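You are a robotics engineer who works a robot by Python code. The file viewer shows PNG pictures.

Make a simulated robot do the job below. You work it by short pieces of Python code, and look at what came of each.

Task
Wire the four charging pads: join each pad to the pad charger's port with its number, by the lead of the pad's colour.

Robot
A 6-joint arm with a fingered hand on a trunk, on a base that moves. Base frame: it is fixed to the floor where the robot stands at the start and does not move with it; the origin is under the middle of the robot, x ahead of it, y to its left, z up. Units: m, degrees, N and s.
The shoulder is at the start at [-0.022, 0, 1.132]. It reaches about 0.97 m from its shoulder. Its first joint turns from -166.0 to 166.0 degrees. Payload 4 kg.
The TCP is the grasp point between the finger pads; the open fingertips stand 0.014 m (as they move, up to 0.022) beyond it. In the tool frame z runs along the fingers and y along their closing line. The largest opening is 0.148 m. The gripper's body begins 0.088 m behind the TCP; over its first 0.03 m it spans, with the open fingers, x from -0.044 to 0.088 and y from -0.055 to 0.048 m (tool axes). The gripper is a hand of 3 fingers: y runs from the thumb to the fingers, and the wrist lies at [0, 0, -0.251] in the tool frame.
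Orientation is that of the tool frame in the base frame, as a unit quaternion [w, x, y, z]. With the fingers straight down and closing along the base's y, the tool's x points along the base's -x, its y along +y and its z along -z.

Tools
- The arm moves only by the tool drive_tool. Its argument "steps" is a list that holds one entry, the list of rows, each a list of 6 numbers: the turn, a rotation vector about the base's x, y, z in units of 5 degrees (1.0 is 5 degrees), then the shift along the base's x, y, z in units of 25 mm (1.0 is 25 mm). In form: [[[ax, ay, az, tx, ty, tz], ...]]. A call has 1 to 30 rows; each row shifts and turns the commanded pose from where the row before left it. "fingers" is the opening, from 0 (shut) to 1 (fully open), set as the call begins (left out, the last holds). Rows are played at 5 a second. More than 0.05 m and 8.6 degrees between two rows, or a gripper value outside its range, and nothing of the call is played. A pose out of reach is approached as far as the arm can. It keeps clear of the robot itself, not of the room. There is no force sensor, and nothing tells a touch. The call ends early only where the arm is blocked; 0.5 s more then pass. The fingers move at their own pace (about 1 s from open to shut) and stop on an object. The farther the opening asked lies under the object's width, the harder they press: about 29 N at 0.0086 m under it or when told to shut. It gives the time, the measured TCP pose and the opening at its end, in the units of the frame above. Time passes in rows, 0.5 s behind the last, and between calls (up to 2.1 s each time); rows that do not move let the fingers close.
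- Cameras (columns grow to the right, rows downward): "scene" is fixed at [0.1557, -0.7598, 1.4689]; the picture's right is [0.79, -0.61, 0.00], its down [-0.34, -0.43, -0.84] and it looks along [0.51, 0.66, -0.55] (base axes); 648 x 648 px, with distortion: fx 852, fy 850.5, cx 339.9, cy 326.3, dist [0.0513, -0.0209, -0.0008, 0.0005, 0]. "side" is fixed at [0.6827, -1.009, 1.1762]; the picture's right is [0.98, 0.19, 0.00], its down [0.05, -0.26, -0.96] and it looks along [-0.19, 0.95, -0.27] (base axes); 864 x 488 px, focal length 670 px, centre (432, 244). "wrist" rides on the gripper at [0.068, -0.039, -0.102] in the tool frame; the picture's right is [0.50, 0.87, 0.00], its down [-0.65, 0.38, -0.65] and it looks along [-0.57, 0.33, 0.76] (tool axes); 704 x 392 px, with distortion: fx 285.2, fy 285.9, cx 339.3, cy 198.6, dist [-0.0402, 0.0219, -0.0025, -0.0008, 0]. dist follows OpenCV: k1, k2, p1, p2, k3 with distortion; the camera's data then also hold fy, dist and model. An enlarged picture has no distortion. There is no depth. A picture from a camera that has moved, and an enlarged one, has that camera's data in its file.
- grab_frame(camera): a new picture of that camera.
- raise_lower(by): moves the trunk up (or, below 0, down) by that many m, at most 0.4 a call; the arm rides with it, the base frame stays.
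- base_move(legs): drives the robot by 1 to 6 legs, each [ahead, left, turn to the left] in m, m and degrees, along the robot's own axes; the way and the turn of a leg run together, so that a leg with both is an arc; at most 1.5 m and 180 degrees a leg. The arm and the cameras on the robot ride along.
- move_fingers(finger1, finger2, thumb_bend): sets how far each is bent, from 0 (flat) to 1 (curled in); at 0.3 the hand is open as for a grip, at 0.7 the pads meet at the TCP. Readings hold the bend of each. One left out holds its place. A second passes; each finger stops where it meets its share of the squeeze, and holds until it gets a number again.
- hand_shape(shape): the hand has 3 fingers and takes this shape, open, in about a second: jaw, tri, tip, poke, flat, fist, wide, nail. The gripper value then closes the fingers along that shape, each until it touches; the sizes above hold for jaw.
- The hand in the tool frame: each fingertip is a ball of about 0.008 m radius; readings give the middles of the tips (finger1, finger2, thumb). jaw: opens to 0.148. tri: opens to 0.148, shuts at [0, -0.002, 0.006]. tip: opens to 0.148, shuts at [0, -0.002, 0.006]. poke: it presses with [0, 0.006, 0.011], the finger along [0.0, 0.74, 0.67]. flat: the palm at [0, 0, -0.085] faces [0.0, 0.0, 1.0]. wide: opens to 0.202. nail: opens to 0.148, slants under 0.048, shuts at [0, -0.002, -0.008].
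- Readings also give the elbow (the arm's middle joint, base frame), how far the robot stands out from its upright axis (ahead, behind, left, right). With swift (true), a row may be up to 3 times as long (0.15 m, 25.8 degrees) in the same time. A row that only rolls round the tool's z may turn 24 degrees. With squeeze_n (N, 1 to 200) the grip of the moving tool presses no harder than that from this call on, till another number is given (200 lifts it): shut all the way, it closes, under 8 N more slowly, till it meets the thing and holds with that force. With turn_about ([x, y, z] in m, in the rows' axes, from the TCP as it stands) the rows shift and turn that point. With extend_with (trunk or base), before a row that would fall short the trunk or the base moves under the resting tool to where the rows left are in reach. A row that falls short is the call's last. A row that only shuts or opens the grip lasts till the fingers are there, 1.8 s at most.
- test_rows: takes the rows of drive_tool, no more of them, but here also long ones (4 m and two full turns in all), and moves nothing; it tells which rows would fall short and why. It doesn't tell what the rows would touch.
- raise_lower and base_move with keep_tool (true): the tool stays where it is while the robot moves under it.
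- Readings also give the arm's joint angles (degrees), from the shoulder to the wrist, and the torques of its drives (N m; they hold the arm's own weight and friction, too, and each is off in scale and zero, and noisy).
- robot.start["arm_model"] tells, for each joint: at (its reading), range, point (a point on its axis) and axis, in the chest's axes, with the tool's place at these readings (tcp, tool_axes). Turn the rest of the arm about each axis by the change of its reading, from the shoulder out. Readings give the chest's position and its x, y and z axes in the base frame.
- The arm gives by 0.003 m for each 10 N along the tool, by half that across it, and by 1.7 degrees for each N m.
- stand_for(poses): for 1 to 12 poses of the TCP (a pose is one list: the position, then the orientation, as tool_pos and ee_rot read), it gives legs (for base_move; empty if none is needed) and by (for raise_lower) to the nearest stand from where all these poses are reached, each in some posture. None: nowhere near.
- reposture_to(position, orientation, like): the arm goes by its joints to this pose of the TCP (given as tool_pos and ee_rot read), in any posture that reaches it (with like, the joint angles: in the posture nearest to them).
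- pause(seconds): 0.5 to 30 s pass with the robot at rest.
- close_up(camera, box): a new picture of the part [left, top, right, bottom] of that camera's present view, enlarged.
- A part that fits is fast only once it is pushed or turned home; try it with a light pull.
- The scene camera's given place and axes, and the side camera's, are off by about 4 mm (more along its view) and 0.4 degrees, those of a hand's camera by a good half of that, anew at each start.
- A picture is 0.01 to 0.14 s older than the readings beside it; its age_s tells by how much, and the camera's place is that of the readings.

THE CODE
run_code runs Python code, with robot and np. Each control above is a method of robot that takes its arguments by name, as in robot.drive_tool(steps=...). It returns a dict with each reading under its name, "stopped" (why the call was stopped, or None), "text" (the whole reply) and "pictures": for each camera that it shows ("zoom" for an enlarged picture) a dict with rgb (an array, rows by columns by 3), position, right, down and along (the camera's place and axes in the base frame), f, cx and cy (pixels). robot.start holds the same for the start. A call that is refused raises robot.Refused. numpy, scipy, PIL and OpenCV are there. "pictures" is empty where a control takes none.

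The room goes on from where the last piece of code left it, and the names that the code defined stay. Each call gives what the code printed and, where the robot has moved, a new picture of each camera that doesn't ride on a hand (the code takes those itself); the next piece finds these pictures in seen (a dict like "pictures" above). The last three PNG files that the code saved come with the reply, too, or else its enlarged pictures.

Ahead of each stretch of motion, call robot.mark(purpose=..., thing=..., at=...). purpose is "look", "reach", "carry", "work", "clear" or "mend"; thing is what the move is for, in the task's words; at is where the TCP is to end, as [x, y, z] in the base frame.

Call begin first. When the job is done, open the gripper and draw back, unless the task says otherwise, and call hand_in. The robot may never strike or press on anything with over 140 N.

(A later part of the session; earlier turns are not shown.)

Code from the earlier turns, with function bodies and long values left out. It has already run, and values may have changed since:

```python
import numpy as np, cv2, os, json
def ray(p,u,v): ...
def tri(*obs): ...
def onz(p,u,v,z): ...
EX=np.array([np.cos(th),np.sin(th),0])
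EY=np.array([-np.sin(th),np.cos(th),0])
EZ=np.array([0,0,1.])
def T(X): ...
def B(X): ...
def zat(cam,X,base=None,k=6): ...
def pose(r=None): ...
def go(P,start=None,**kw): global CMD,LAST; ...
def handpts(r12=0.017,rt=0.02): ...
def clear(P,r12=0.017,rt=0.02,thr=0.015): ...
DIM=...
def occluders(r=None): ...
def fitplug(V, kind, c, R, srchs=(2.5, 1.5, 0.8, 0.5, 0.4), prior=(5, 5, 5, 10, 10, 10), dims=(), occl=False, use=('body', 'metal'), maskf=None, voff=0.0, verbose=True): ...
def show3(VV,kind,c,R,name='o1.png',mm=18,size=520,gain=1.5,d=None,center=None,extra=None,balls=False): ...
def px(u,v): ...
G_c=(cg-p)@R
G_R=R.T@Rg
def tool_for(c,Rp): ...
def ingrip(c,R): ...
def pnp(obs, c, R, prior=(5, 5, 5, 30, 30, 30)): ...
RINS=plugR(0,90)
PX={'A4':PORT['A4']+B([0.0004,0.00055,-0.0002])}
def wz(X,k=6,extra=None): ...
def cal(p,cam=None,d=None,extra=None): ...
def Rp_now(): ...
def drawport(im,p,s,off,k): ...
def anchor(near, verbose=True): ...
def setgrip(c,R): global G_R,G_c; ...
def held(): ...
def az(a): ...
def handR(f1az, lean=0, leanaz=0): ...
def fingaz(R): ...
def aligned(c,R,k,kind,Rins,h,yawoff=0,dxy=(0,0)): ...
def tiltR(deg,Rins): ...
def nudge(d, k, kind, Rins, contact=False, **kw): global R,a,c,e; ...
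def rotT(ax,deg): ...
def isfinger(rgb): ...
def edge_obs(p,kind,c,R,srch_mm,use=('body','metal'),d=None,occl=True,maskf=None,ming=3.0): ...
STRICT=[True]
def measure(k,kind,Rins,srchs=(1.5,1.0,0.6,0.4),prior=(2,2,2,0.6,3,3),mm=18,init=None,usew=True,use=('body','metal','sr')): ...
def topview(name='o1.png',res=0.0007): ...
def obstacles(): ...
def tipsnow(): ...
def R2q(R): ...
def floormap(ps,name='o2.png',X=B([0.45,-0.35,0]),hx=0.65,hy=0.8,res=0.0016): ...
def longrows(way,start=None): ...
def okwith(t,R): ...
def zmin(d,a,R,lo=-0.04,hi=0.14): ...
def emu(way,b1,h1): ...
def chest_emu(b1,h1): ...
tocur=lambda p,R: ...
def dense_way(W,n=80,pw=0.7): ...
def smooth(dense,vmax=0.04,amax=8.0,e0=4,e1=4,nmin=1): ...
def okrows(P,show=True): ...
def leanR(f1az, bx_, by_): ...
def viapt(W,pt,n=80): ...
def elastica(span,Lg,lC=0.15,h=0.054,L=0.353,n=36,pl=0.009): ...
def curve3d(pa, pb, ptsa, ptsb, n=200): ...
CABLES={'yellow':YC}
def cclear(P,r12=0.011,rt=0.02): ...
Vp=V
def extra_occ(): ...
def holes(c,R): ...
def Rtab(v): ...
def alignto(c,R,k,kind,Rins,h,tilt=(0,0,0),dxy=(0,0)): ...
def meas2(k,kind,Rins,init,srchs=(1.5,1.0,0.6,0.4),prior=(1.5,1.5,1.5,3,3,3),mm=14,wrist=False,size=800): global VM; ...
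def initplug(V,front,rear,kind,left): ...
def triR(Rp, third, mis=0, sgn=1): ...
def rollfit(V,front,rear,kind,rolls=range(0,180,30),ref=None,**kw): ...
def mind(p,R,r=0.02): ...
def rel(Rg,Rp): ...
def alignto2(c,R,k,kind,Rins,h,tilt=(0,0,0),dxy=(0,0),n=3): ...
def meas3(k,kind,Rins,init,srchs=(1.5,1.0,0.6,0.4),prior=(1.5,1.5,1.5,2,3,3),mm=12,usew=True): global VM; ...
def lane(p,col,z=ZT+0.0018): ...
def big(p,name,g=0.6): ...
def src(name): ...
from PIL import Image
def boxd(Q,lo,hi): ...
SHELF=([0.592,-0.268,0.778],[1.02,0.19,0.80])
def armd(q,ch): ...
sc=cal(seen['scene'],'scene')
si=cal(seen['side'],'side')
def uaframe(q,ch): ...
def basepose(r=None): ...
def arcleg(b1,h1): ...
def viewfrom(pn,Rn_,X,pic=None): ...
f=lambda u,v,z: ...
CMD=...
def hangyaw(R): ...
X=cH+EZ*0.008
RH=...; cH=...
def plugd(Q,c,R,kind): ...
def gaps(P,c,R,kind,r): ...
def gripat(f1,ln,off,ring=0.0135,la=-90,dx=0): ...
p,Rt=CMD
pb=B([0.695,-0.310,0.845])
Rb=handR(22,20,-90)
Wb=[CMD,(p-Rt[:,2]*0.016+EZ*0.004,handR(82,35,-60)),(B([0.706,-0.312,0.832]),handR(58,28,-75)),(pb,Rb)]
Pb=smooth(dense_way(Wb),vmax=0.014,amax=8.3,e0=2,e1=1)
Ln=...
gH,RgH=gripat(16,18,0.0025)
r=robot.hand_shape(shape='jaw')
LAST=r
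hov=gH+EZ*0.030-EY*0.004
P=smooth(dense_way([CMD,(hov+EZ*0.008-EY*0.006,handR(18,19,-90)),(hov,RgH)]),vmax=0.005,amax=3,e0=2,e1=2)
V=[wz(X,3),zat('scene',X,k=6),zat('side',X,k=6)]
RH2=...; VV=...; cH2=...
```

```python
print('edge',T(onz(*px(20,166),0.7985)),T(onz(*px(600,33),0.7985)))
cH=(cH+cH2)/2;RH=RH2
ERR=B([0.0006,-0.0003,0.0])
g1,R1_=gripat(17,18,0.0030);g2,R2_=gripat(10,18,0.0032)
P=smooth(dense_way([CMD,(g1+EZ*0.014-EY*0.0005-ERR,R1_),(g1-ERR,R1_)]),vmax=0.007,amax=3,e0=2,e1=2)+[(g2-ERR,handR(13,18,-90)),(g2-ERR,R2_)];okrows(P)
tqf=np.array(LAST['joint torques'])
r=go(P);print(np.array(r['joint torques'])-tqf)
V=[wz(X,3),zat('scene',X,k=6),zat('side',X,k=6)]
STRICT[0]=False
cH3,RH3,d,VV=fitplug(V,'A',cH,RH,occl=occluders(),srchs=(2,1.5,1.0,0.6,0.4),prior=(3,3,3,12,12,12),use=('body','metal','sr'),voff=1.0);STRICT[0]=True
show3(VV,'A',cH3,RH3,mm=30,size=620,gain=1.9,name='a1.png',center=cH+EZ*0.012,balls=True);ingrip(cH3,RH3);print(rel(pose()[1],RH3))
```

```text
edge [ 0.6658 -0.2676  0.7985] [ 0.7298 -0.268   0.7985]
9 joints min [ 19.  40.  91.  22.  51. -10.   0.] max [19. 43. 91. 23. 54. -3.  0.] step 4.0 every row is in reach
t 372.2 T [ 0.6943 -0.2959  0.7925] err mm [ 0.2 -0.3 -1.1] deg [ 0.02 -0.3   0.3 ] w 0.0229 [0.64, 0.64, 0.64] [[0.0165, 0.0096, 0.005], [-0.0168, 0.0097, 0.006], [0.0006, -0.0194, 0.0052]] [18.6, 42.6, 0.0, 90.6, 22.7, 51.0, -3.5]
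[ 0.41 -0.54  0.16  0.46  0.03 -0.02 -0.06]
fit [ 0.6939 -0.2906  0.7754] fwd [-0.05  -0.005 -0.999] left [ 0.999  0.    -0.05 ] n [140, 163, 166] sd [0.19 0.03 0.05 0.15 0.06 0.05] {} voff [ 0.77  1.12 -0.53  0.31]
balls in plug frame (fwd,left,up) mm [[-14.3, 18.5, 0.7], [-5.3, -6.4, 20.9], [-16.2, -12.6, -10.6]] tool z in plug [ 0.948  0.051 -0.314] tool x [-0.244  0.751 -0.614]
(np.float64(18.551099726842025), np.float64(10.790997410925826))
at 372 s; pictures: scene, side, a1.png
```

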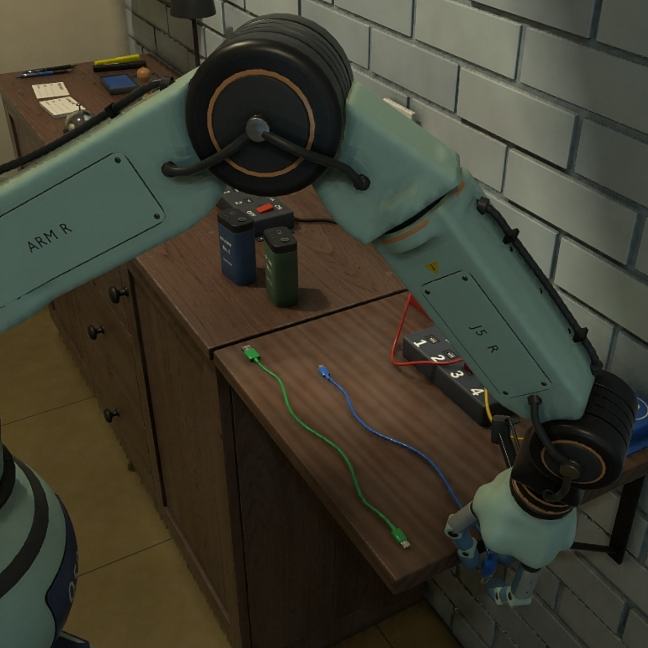

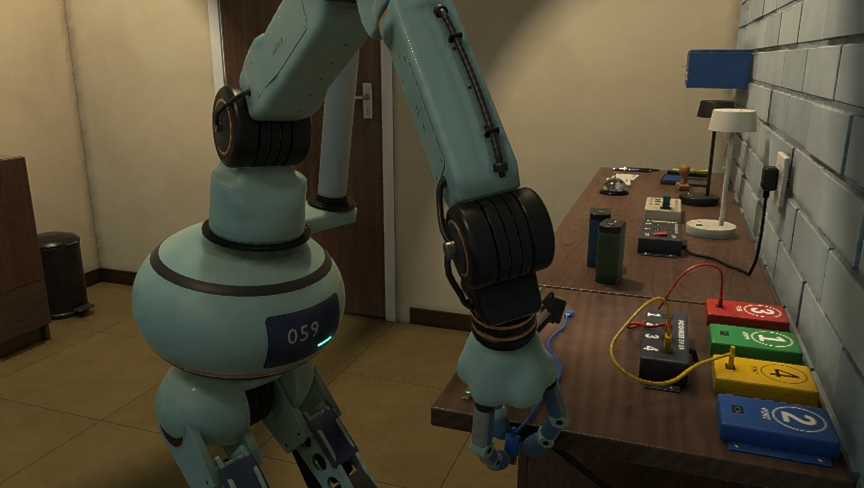

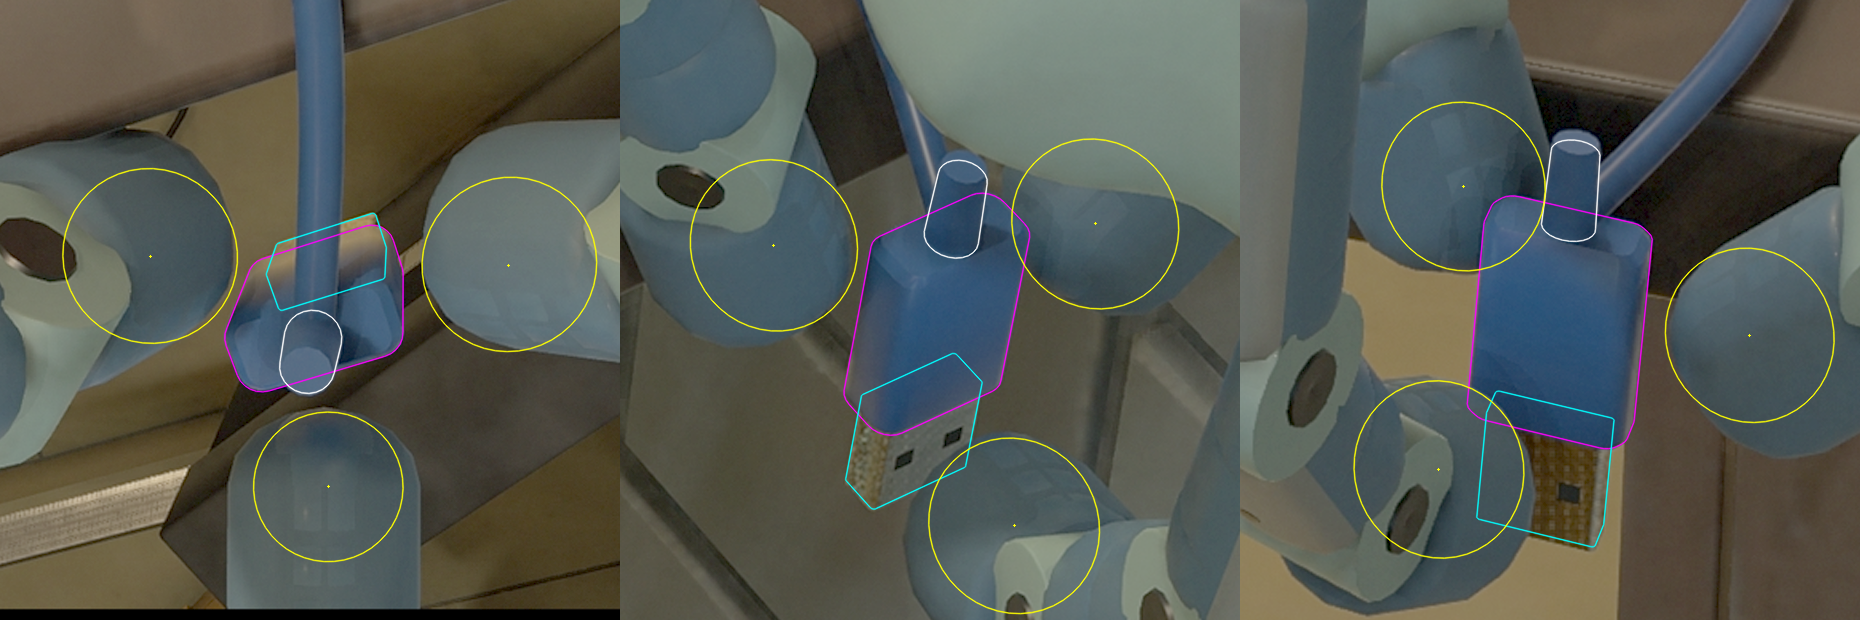

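```python
p,Rt=CMD
go([(p+B([0.0003,0.0008,0.0013]),Rt)])
go([CMD]*2,fingers=0,squeeze_n=16)
Vg=V=[wz(X,3),zat('scene',X,k=6),zat('side',X,k=6)]
show3(V,'A',cH3,RH3,mm=30,size=620,gain=1.9,name='a1.png',center=cH+EZ*0.012,balls=True);ingrip(cH3,RH3)
```

```text
t 372.6 T [ 0.6941 -0.2963  0.795 ] err mm [-0.2 -1.5  0.1] deg [ 0.02 -0.3   0.3 ] w 0.0229 [0.64, 0.64, 0.64] [[0.0165, 0.0096, 0.005], [-0.0168, 0.0097, 0.006], [0.0006, -0.0194, 0.0052]] [18.6, 42.4, 0.0, 90.7, 22.7, 51.0, -3.4]
t 373.9 T [ 0.6941 -0.2962  0.7949] err mm [-0.3 -1.4  0. ] deg [ 0.07 -0.41  0.28] w 0.0087 [0.72, 0.71, 0.68] [[0.0048, 0.0019, 0.0025], [-0.0034, 0.0056, 0.0033], [0.0004, -0.0096, 0.0039]] [18.5, 42.4, 0.0, 90.7, 22.7, 51.0, -3.4]
balls in plug frame (fwd,left,up) mm [[-17.8, 4.2, 3.3], [-14.3, 0.5, 10.8], [-17.8, -6.6, -2.7]] tool z in plug [ 0.948  0.053 -0.315] tool x [-0.246  0.75  -0.614]
at 375 s; pictures: scene, side, a1.png
```

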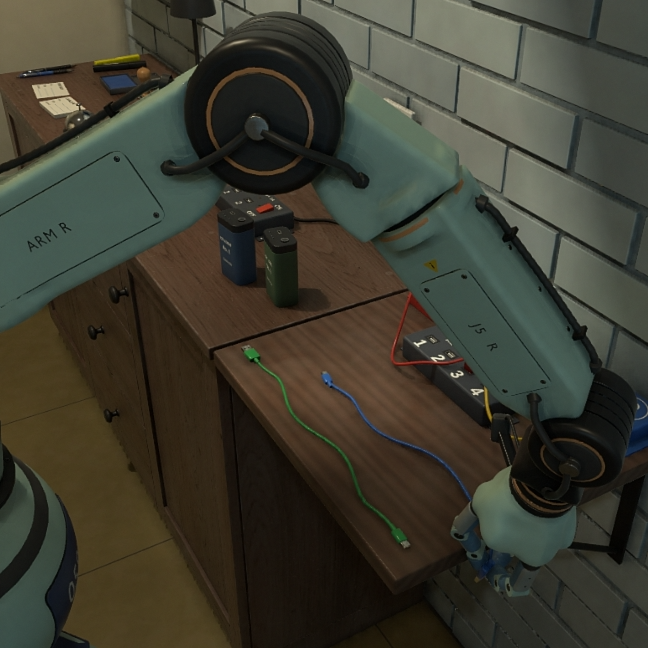

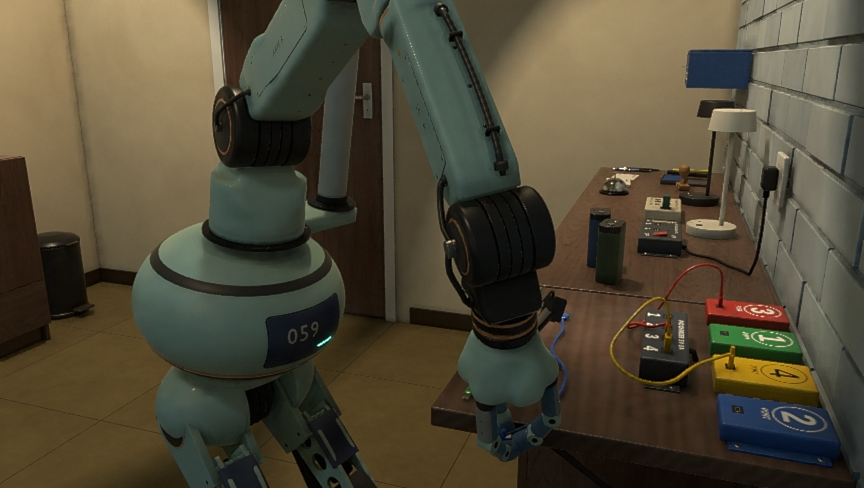

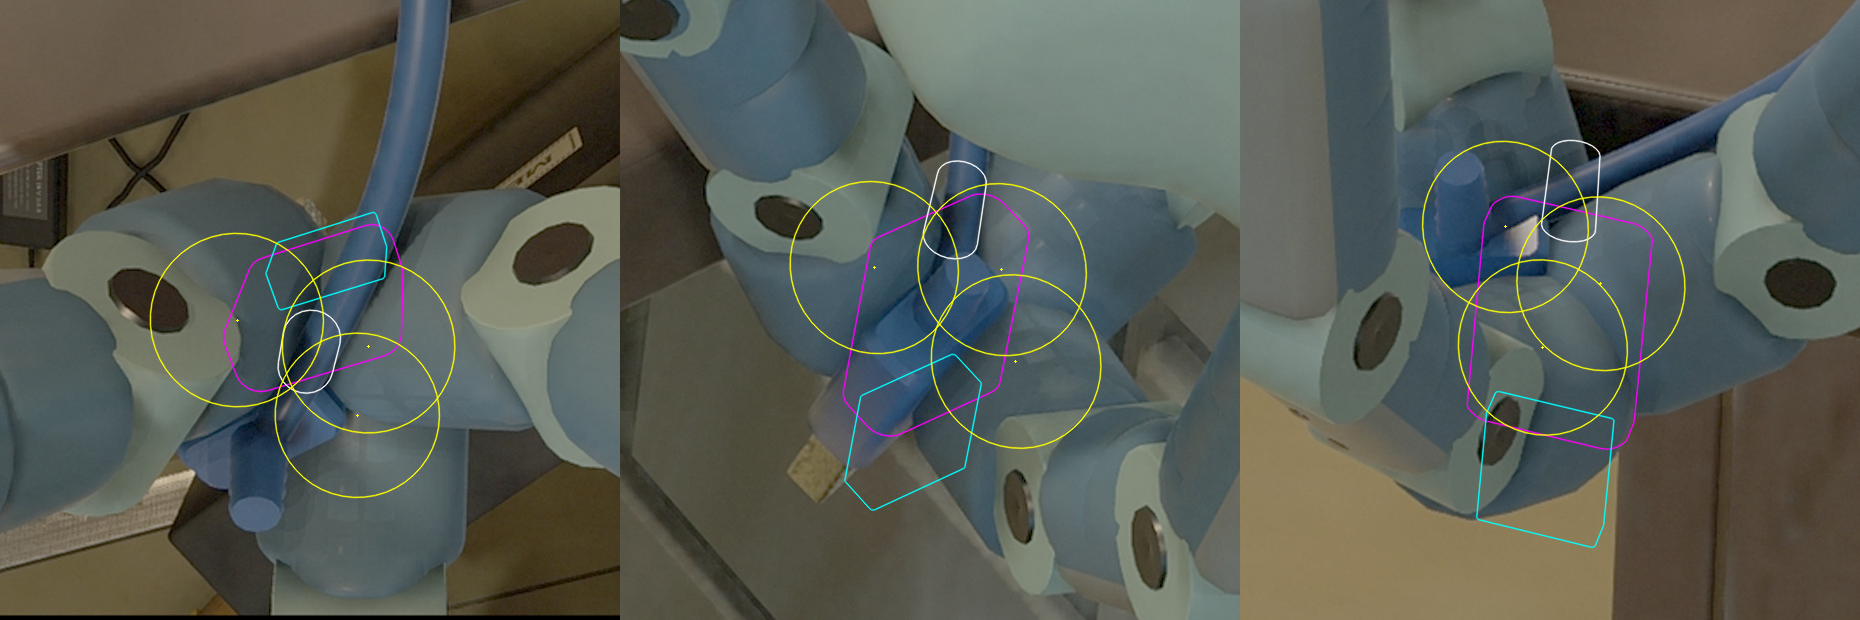

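```python
Xn=cH+B([-0.008,-0.004,0.006])
V=[wz(Xn,3.5),zat('scene',Xn,k=6),zat('side',Xn,k=6)]
show3(V,None,cH3,RH3,mm=24,size=800,gain=2.4,name='a1.png',center=Xn+EZ*0.006)
print((tipsnow()-pose()[0])@pose()[1])
```

```text
[[ 0.0055  0.0034  0.0023]
 [-0.0033  0.006   0.004 ]
 [ 0.0002 -0.009   0.0043]]
at 375 s; pictures: scene, side
```

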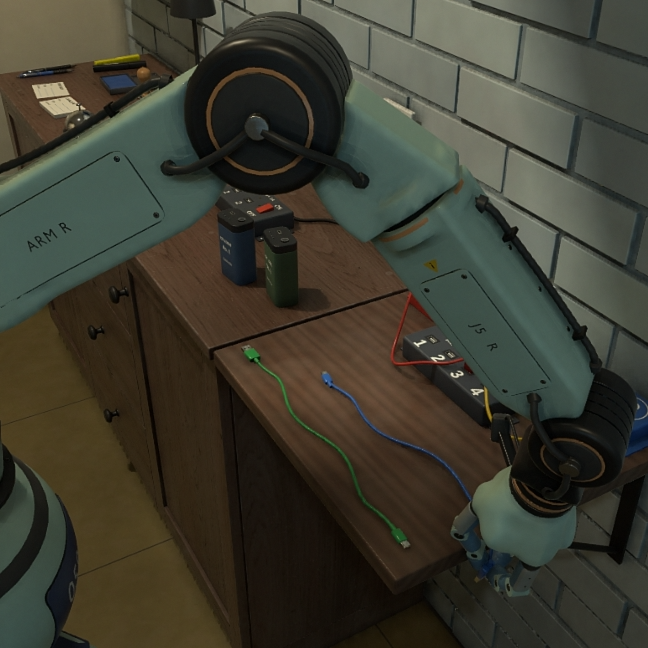

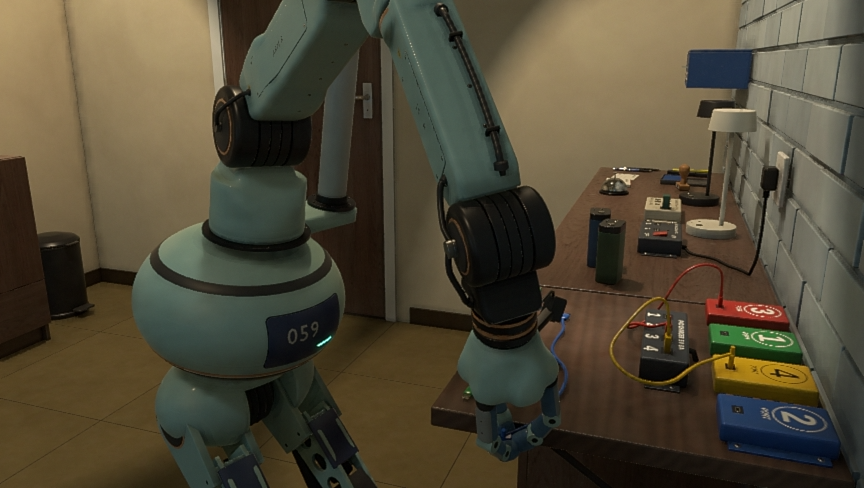

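```python
show3(V,None,cH3,RH3,mm=24,size=660,gain=2.4,name='a1.png',center=Xn+EZ*0.006)
```

```text
at 375 s; pictures: a1.png
```

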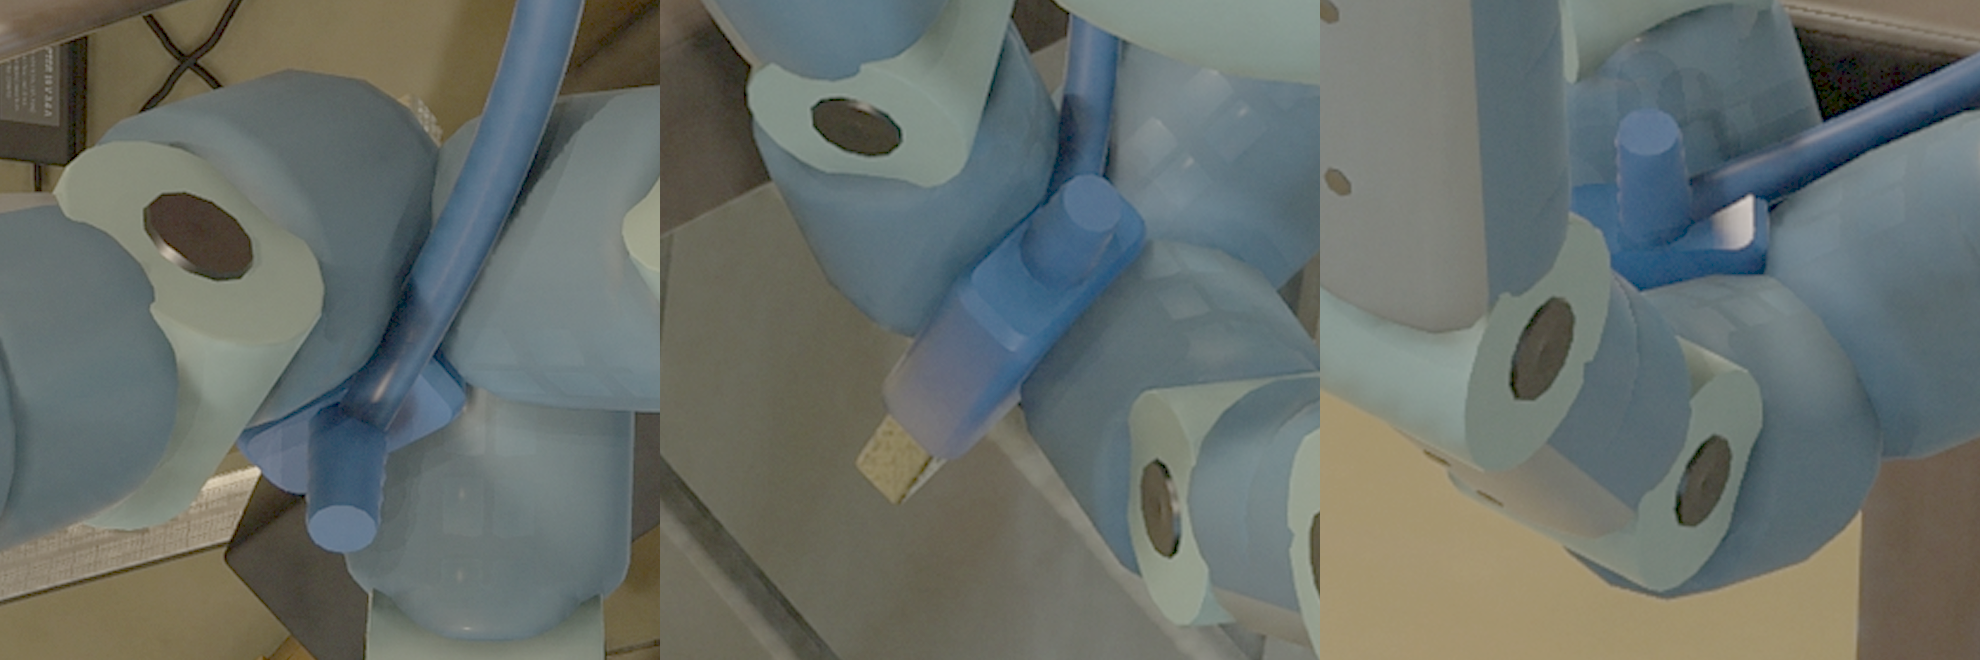

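```python
S_=tri(px(341,528),px(1092,200),px(1648,132));Pn=tri(px(350,412),px(1060,262),px(1655,232));print(T(S_[0]),S_[1],T(Pn[0]),Pn[1])
f=(Pn[0]-S_[0])/np.linalg.norm(Pn[0]-S_[0]);l=az(5)-f*(az(5)@f);l/=np.linalg.norm(l);R0_=np.stack([f,l,np.cross(f,l)],1)
ob=[((-0.030,0,0),px(341,528)),((-0.030,0,0),px(1092,200)),((-0.030,0,0),px(1648,132)),((0.0116,-0.0059,-0.00225),px(858,460)),((0.0116,-0.0059,0.00225),px(895,502)),((-0.021,0,0),px(1655,232)),((-0.021,0,0),px(1060,262)),((-0.021,0.0072,0.003),px(1758,250)),((-0.021,0.0072,-0.003),px(1760,200)),((-0.021,-0.0075,0.002),px(1015,345))]
c7,R7=pnp(ob,Pn[0]+f*0.021,R0_,prior=(3,3,3,20,20,20))
STRICT[0]=False
c7,R7,d,VV=fitplug(V,'A',c7,R7,occl=occluders(),srchs=(0.8,0.6,0.4),prior=(1,1,1,3,3,3),use=('body','metal','sr'),voff=1.0);STRICT[0]=True
ingrip(c7,R7);print(rel(pose()[1],R7),'pin',T(c7-R7[:,0]*0.021))
show3(VV,'A',c7,R7,mm=24,size=660,gain=2.4,name='a1.png',center=Xn+EZ*0.006,balls=True)
```

```text
[ 0.6868 -0.3015  0.807 ] [0.00042211524085933387, 6.848744990020917e-05, 0.00046561895922415556] [ 0.6872 -0.2981  0.797 ] [0.000627210385377241, 0.000596641140938261, 0.0008572927218011811]
pnp [ 0.6873 -0.2917  0.7785] fwd [ 0.0194  0.3372 -0.9412] top [ 0.2322 -0.9172 -0.3238] res mm [-0.3  0.4  0.1  0.5  0.2  0.7 -0.2  0.   0.3  0.3  0.4 -0.5 -0.2 -0.3  0.2  0.5  0.  -0.7 -0.4 -0.3]
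fit [ 0.6874 -0.2912  0.779 ] fwd [ 0.011  0.362 -0.932] left [0.967 0.235 0.103] n [67, 105, 0] sd [0.25 0.12 0.2  0.44 0.09 0.11] {} voff [-0.02  0.71  0.    0.  ]
balls in plug frame (fwd,left,up) mm [[-13.9, 12.0, 0.5], [-13.6, 6.2, 7.4], [-12.2, 3.1, -7.9]] tool z in plug [ 0.998 -0.02   0.051] tool x [ 0.04   0.902 -0.431]
(np.float64(3.1641887739334913), np.float64(-4.414931685763243)) pin [ 0.6872 -0.2988  0.7986]
at 375 s; pictures: a1.png
```

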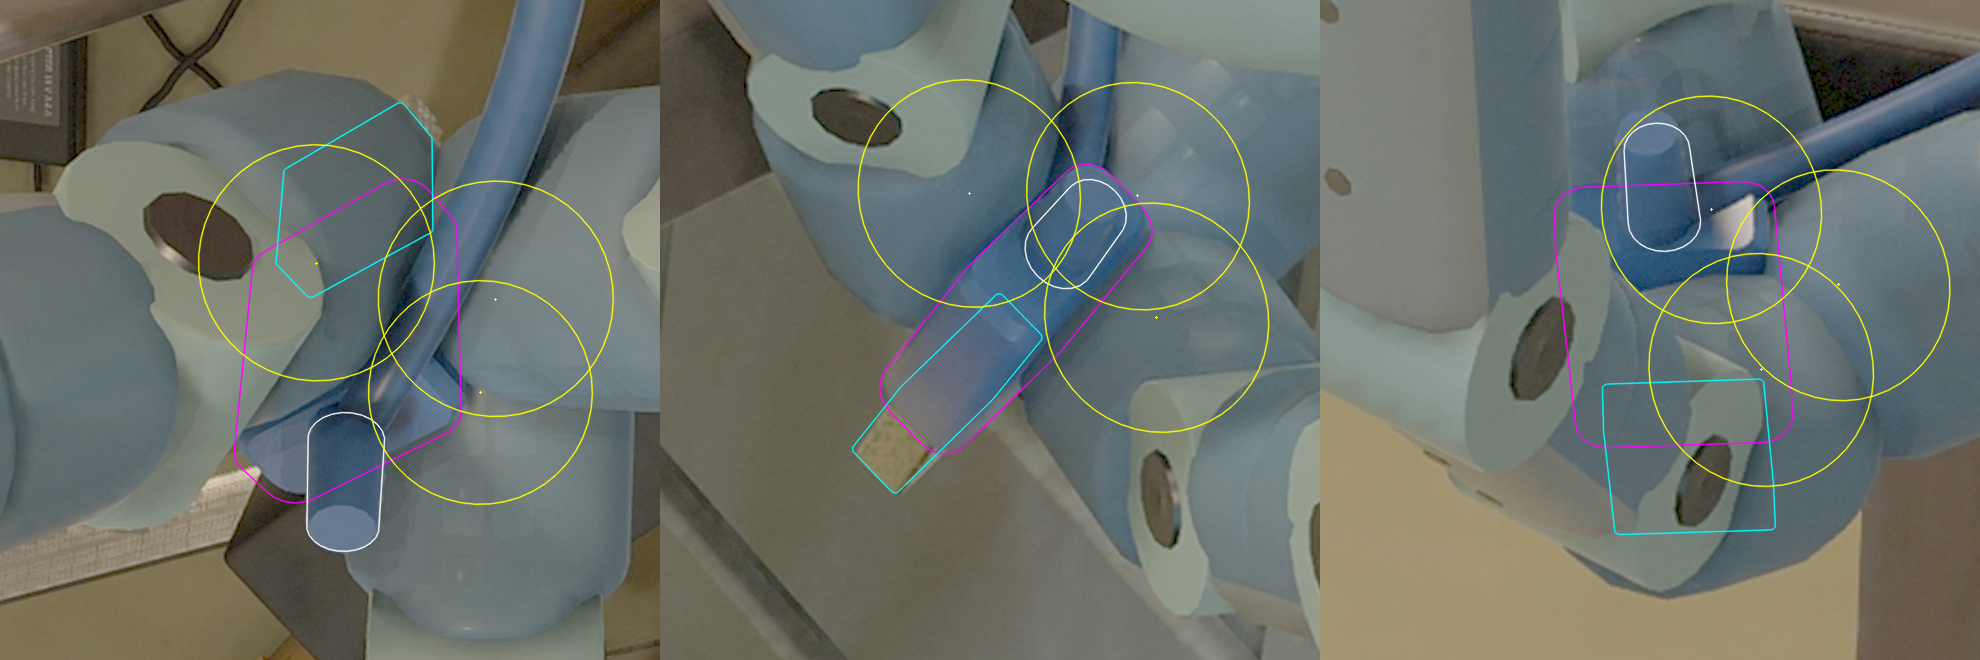

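```python
Xr=PX['A3']+EZ*0.026
show3(Vp,None,Xr,RINS,mm=26,size=660,gain=2.2,name='a1.png',center=Xr)
p,Rt=pose();print('face in tool',(c7-p)@Rt,'pin',(c7-R7[:,0]*0.021-p)@Rt,(Rt.T@R7).round(3))
print(LAST['text'])
```

```text
face in tool [-0.0053 -0.0042  0.0166] pin [-0.0061 -0.0034 -0.0044] [[ 0.04   0.902 -0.431]
 [-0.038  0.432  0.901]
 [ 0.998 -0.02   0.051]]
t: 373.9
tool_pos: [0.6444, -0.3927, 0.7949]
ee_rot: [-0.142, 0.949, 0.273, 0.067]
width: 0.0087
shape: jaw
bend: [0.72, 0.71, 0.68]
fingertips: [[0.0048, 0.0019, 0.0025], [-0.0034, 0.0056, 0.0033], [0.0004, -0.0096, 0.0039]]
joint angles: [18.5, 42.4, 0.0, 90.7, 22.7, 51.0, -3.4]
joint torques: [0.85, -20.67, -0.56, -4.64, 0.41, 0.19, -0.06]
elbow: [0.4729, -0.2875, 1.2838]
joints allow a turn about the tool's z of: [170.0, -170.0]
trunk travel left (down, up): [-0.231, 0.085]
robot x, y, heading: [0.2666, -0.092, -26.6]
stands out: [0.556, 0.3, 0.363, 0.26]
chest position: [0.2125, -0.0605, 1.0843]
chest axes: [[0.8837, -0.4378, -0.1654], [0.4439, 0.8961, 0.0], [0.1482, -0.0734, 0.9862]]
at 375 s; pictures: a1.png
```

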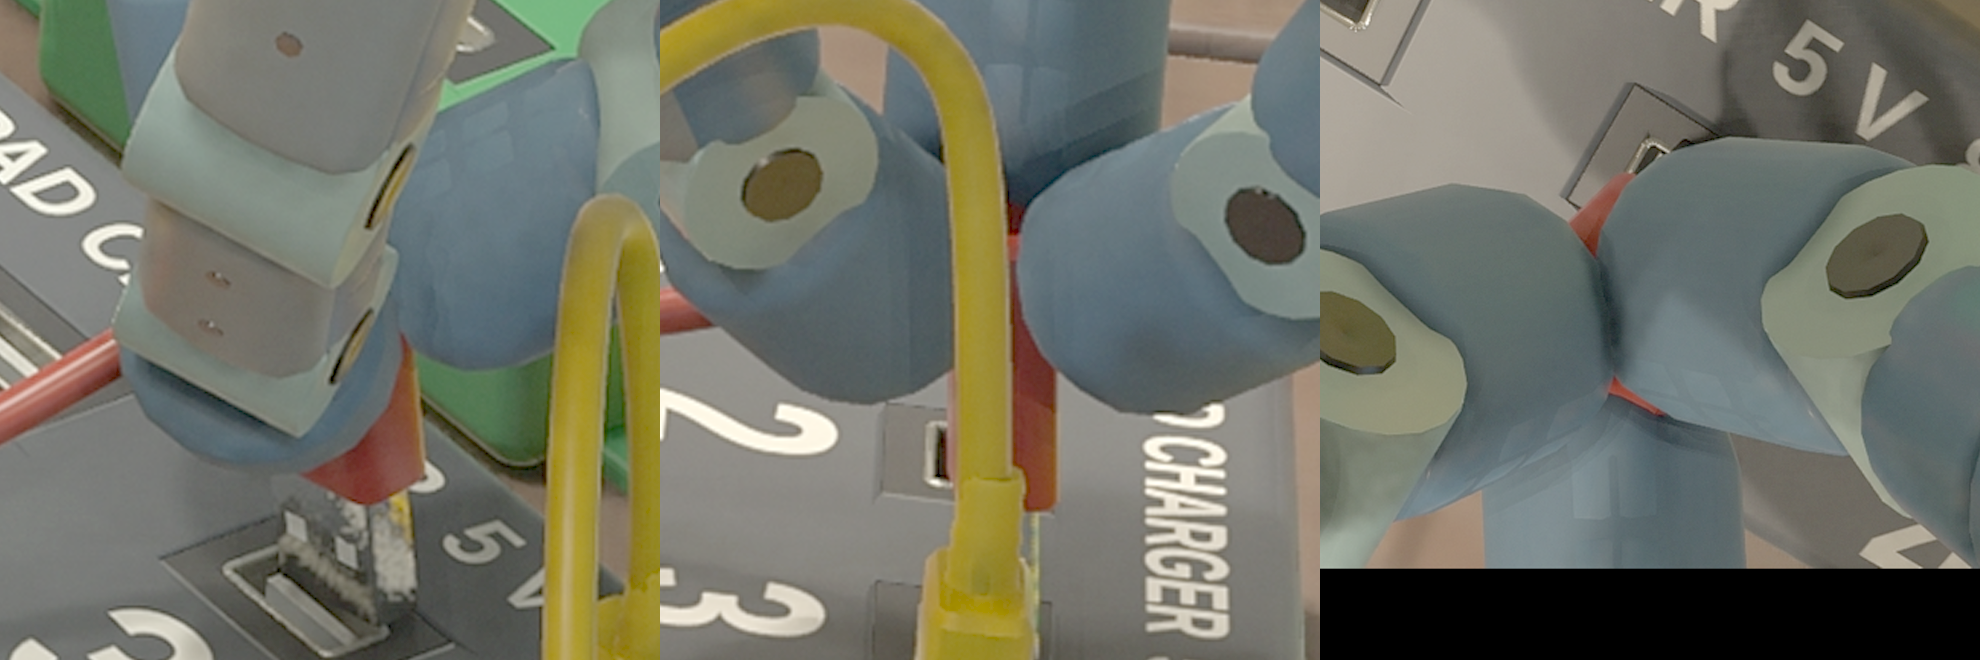

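```python
Image.fromarray((255*(sc['rgb'][240:400,370:500]/255.)**0.6).astype(np.uint8)).resize((780,960),Image.BICUBIC).save('a2.png')
Image.fromarray((255*(si['rgb'][250:350,610:750]/255.)**0.6).astype(np.uint8)).resize((1120,800),Image.BICUBIC).save('a3.png')
ERR=pose()[0]-CMD[0];setgrip(c7-ERR,R7);PINT=G_c-G_R[:,0]*0.021;g1=((c7-pose()[0])@pose()[1],pose()[1].T@R7)
W=[(B([0.689,-0.296,0.85]),handR(16,15,-90)),(B([0.695,-0.22,0.96]),handR(32,12,-60)),(B([0.70,-0.10,1.09]),handR(52,12,60)),(B([0.69,-0.02,1.185]),handR(80,12,140))]
P=smooth(viapt(W,PINT),vmax=0.036,amax=7.5,e0=4,e1=4);okrows(P);cclear(P,0.012,0.012);print([round(mind(p,R,0.012)[0]*1000,1) for p,R in P[:6]])
robot.mark(purpose='carry',thing='blue lead: large plug to charger port 2, tail over the front edge',at=list(map(float,tool_for(PX['A2']+EZ*0.016,RINS)[0])))
go(P)
p,Rt=pose();c,R=p+Rt@g1[0],Rt@g1[1];V=[wz(c-R[:,0]*0.01,3),zat('scene',c),zat('side',c)]
show3(V,'A',c,R,mm=30,size=620,gain=1.9,name='a1.png',center=c-R[:,0]*0.01)
```

```text
19 joints min [-31.  -5.  91. -16.  51.  -5.   0.] max [19. 41. 97. 22. 75. 13.  0.] step 5.0 every row is in reach
cords: {'yellow': (np.float64(93.1), 'cam', 0)}
[np.float64(8.3), np.float64(13.6), np.float64(28.8), np.float64(50.9), np.float64(75.9), np.float64(102.1)]
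t 379.1 T [ 0.6921 -0.0149  1.1775] err mm [ 0.3 -1.3 -2.5] deg [0.01 0.16 0.24] w 0.0077 [0.72, 0.71, 0.68] [[0.0048, 0.0019, 0.0025], [-0.004, 0.0056, 0.0035], [0.0004, -0.0096, 0.0039]] [-30.7, -4.5, 0.0, 96.6, -14.9, 72.8, -4.7]
at 380 s; pictures: scene, side, a2.png, a3.png, a1.png
```

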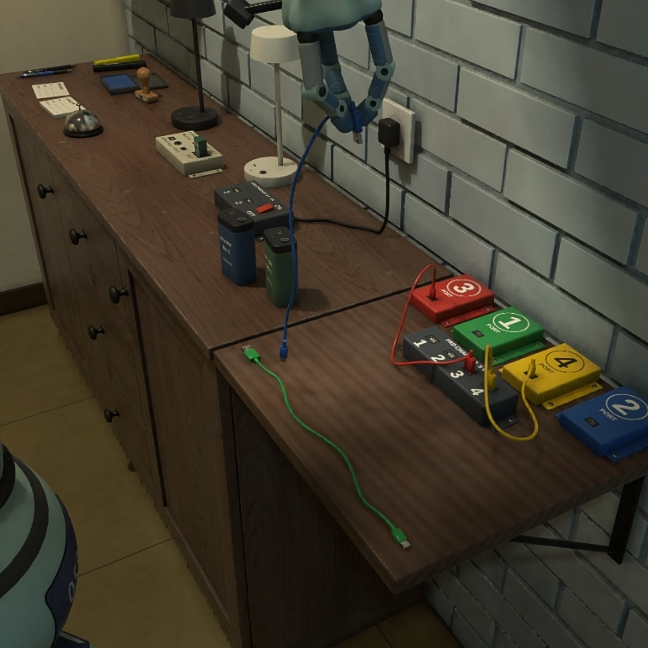

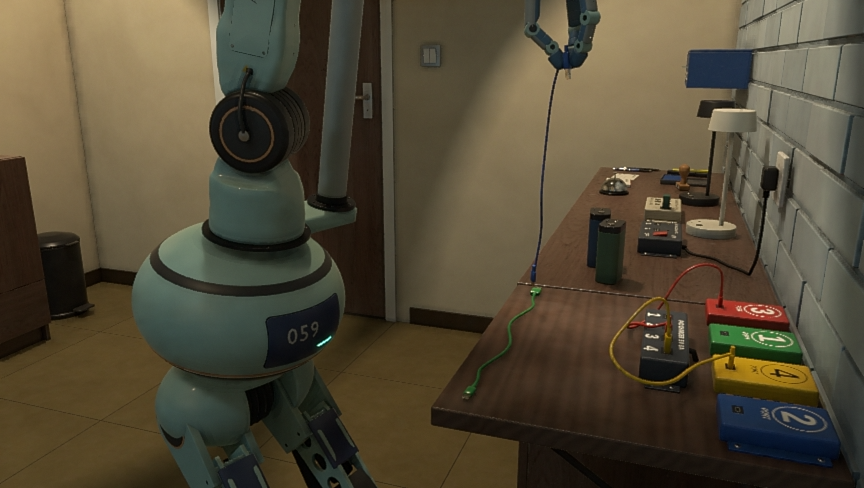

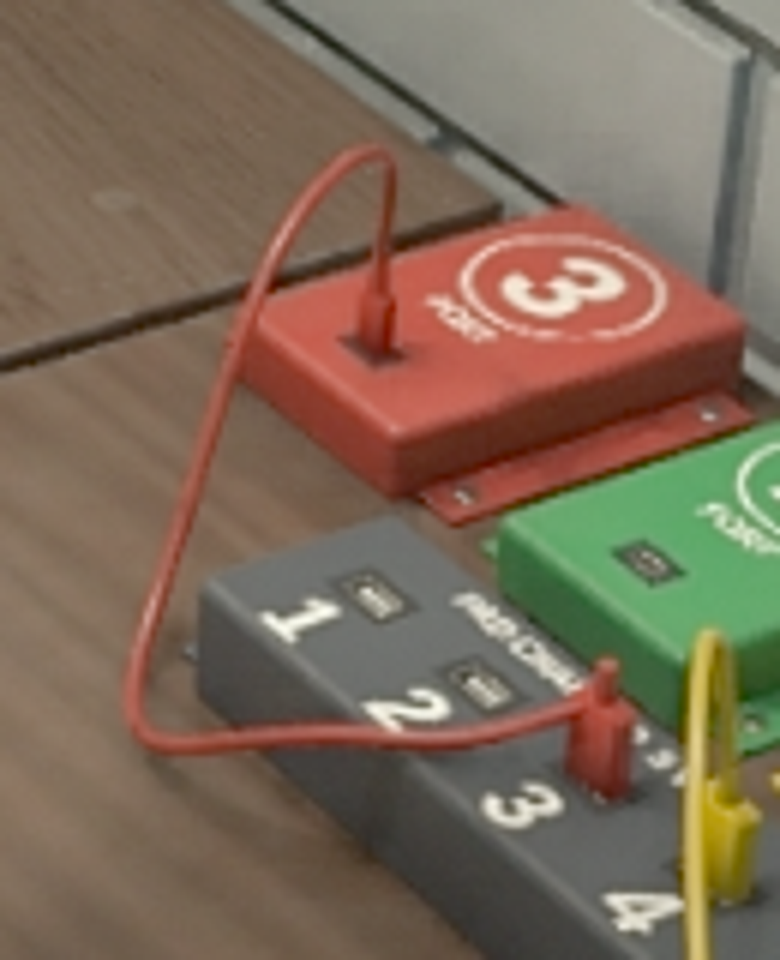

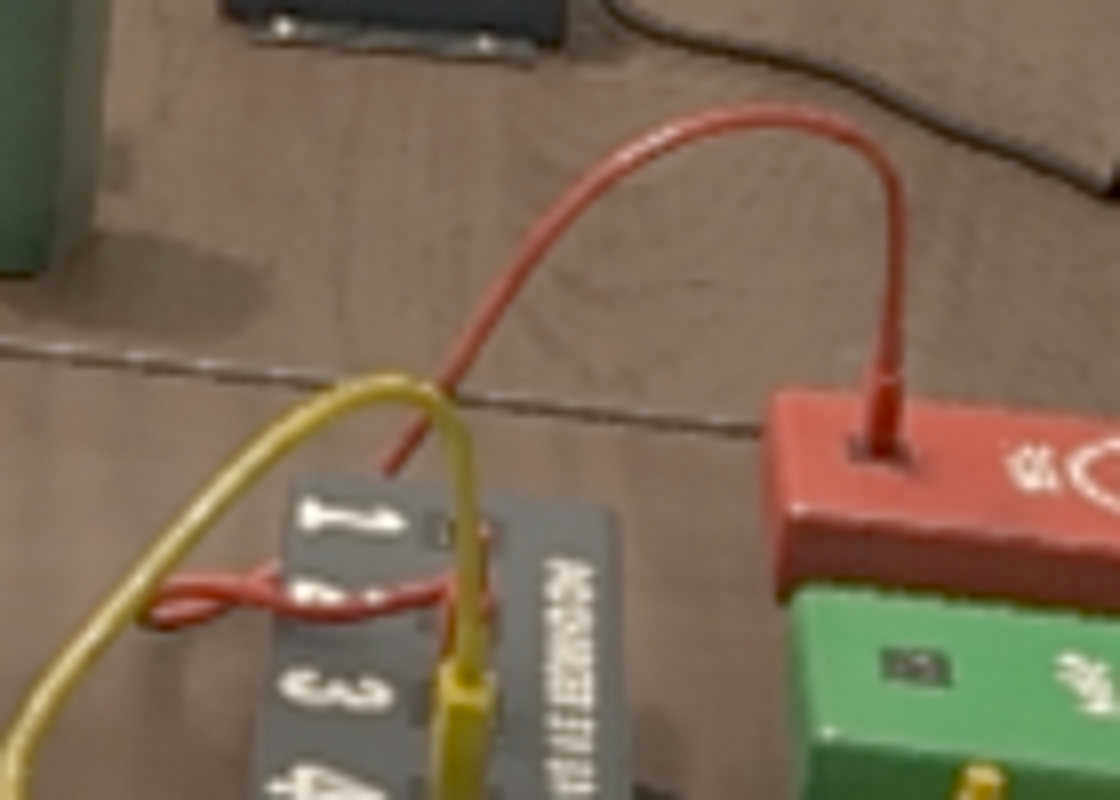

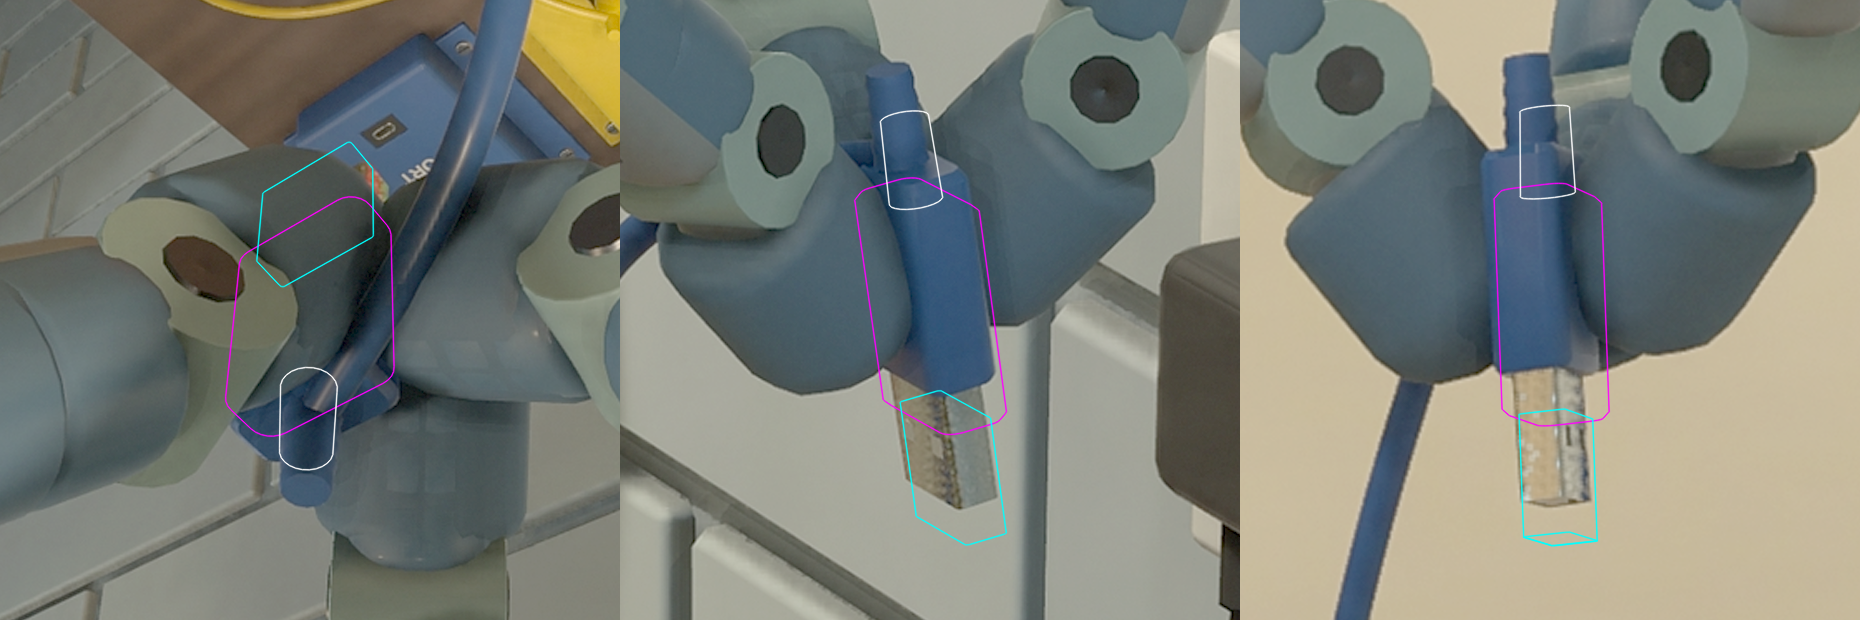

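```python
pa=[(370+u/6-0.5,240+v/6-0.5) for u,v in [(598,700),(540,718),(470,738),(400,740),(320,733),(240,738),(170,747),(138,730),(133,690),(150,610),(185,510),(225,385),(262,280),(300,205),(340,163),(372,152),(388,175),(384,230),(378,300)]]
pb_=[(610+u/8-0.5,250+v/8-0.5) for u,v in [(470,585),(420,597),(360,608),(300,600),(230,585),(180,587),(150,605),(155,620),(200,612),(270,575),(330,530),(392,465),(450,380),(520,270),(600,180),(700,125),(790,115),(860,140),(897,200),(893,290),(885,380)]]
RCV=curve3d(sc,si,pa,pb_);CABLES['red']=RCV;print(T(RCV)[::16].round(3).tolist(),np.linalg.norm(np.diff(RCV[::8],axis=0),axis=1).sum())
s2=cal(seen['scene'],'scene');i2=cal(seen['side'],'side')
print('tail',T(tri((s2,283,360),(i2,533,279))[0]))
STRICT[0]=False
c8,R8,d,VV=fitplug(V[1:],'A',c-R[:,0]*0.0036-EX*0.001,R,occl=occluders(),srchs=(1.5,1.0,0.6,0.4),prior=(2,2,2,3,3,3),use=('body','metal','sr'),voff=0.5);STRICT[0]=True
print((c8-CMD[0])@CMD[1],(CMD[1].T@R8).round(3),G_c)
for nm,i,pts_ in (('scene',1,[(803,393),(1015,325)]),('side',2,[(1412,383),(1655,355),(1620,363)])):
    for u,v in pts_:
        o,dd=ray(*px(u,v));best=[]
        for s in np.linspace(0.5,1.4,9000): best.append((o+dd*s-c8)@R8)
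        best=np.array(best);k=np.argmin(np.abs(np.linalg.norm(best[:,1:],axis=1)-0.0)) ;print(nm,(best[k]*1000).round(1), (best[k+50]*1000).round(1))
show3(VV,'A',c8,R8,mm=26,size=800,gain=1.9,name='a1.png',center=c8-R8[:,0]*0.006)
```

```text
[[0.84, -0.057, 0.854], [0.826, -0.044, 0.843], [0.809, -0.031, 0.839], [0.799, -0.008, 0.83], [0.791, 0.017, 0.813], [0.801, 0.055, 0.803], [0.817, 0.072, 0.811], [0.83, 0.08, 0.828], [0.84, 0.084, 0.848], [0.85, 0.088, 0.867], [0.864, 0.095, 0.882], [0.882, 0.104, 0.89], [0.904, 0.115, 0.885], [0.913, 0.12, 0.863], [0.913, 0.123, 0.838]] 0.3570463693199746
tail [0.641 0.062 0.85 ]
fit [ 0.691  -0.0238  1.1658] fwd [ 0.134 -0.087 -0.987] left [ 0.075  0.994 -0.077] n [170, 177] sd [0.17 0.47 0.2  0.11 0.04 0.1 ] {} voff [0.46 0.44]
[-0.0065 -0.0057  0.0151] [[ 0.054  0.911 -0.408]
 [-0.008  0.409  0.912]
 [ 0.999 -0.046  0.029]] [-0.0052 -0.0042  0.0166]
scene [ -0.3   5.  -11.8] [  1.4   9.3 -10. ]
scene [-3.5 -3.5  7.7] [-1.8  0.8  9.7]
side [ -0.5  -2.8 -12.1] [ -1.    2.1 -13.2]
side [-0.4  2.1 10.5] [-0.9  7.   9.5]
side [-0.1  1.5  7.2] [-0.5  6.4  6.2]
at 380 s; pictures: a1.png
```

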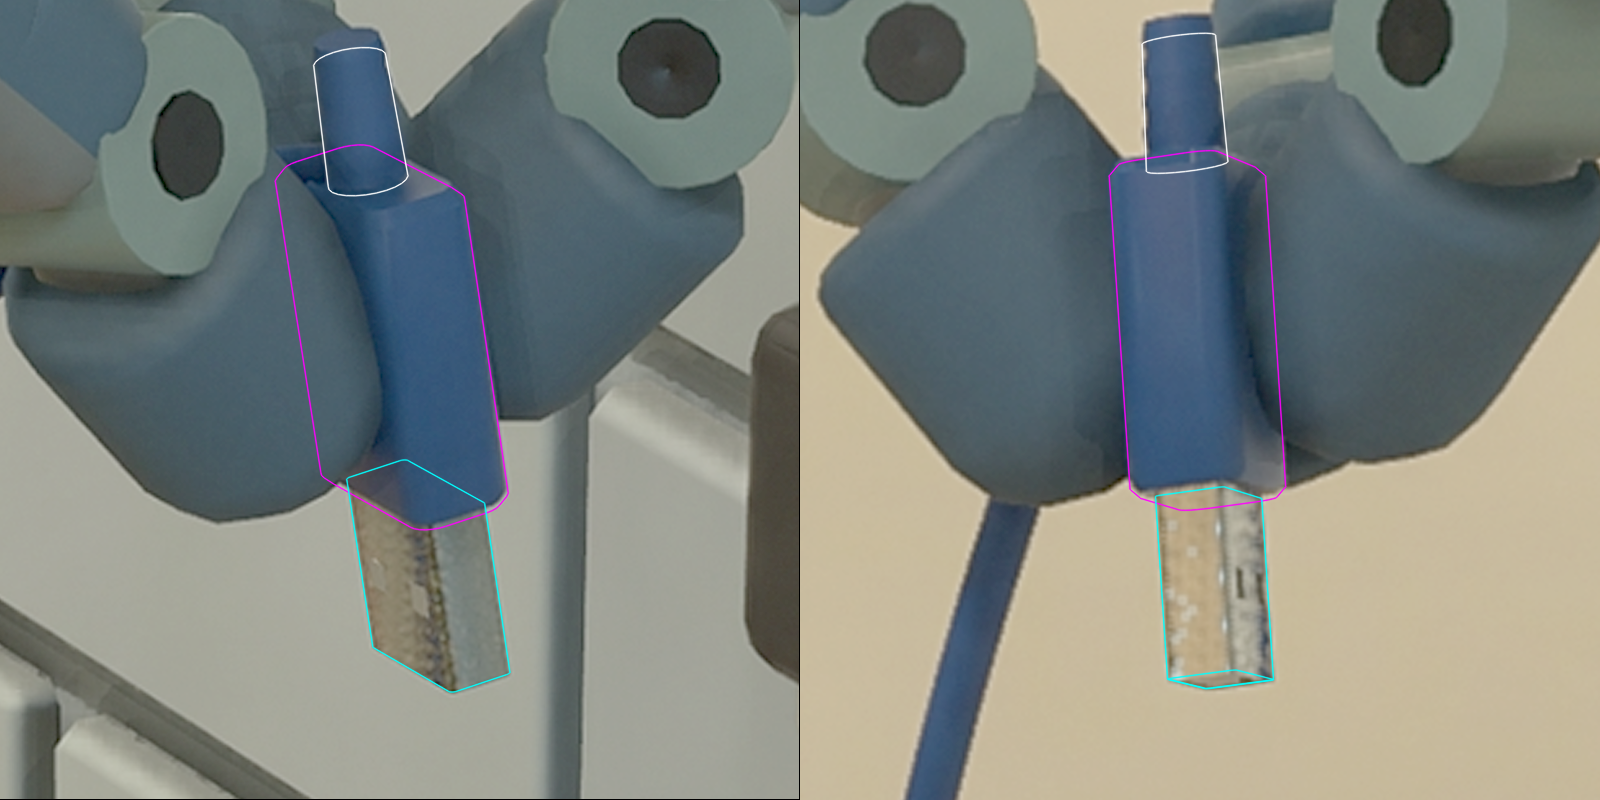

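```python
setgrip(c8,R8);G_c=(G_c+np.array([-0.0052,-0.0042,0.0166]))/2;PINT=G_c-G_R[:,0]*0.021
tp=tool_for(PX['A2']+EZ*0.0185,RINS);Rt=tp[1];print(fingaz(Rt),T(Rt[:,2]));pe=tp[0]+Rt@PINT
W=[(B([0.635,-0.04,1.178]),handR(110,9,170)),(B([0.618,-0.045,1.09]),handR(120,5,180)),(B([0.655,-0.04,0.99]),handR(116,3,180)),(B([0.74,-0.03,0.925]),handR(105,2,180)),(B([0.82,-0.022,0.897]),handR(92,1,180)),(pe,Rt)]
P=smooth(viapt(W,PINT,120),vmax=0.024,amax=6,e0=3,e1=4);okrows(P);cclear(P,0.013,0.013);clear(P,0.013,0.013,thr=0.02)
print(len(P));cclear([tool_for(PX['A2'],RINS)],0.013,0.013)
go(P)
c,R=held();V=[zat('scene',c),zat('side',c),wz(c,3.5,anchor(PX['A2']))]
show3(V,'A',c,R,mm=24,size=620,center=c+R[:,0]*0.004,gain=1.8,extra=lambda im,p,s,off:drawport(im,p,s,off,'A2'),name='a1.png')
```

```text
[84, -36, -156] [ 0.0294 -0.0456 -0.9985]
27 joints min [-31. -15.  83. -15.  42. -56.   0.] max [-21.  38. 122.  -4.  73.  -6.   0.] step 8.0 every row is in reach
cords: {'yellow': (np.float64(60.3), 'f2mid', 23), 'red': (np.float64(23.1), 'thtip', 26)}
clear: {'charger/f1tip': (19.3, 26), 'charger/thtip': (19.7, 26)}
27
cords: {'yellow': (np.float64(49.7), 'palm', 0), 'red': (np.float64(14.8), 'thtip', 0)}
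t 388.4 T [ 0.8455 -0.0114  0.8678] err mm [ 2.2  0.5 -0.1] deg [-0.23 -0.15  0.04] w 0.0076 [0.72, 0.71, 0.68] [[0.0039, 0.0016, 0.0021], [-0.004, 0.0056, 0.0035], [0.0005, -0.0081, 0.004]] [-22.4, 38.2, 0.0, 82.2, -8.7, 49.6, -14.6]
anchor ['d1', 'd2'] [ 0.36 -0.46 -0.49 -1.18 -0.51 -0.31] res 0.03
at 389 s; pictures: scene, side, a1.png
```

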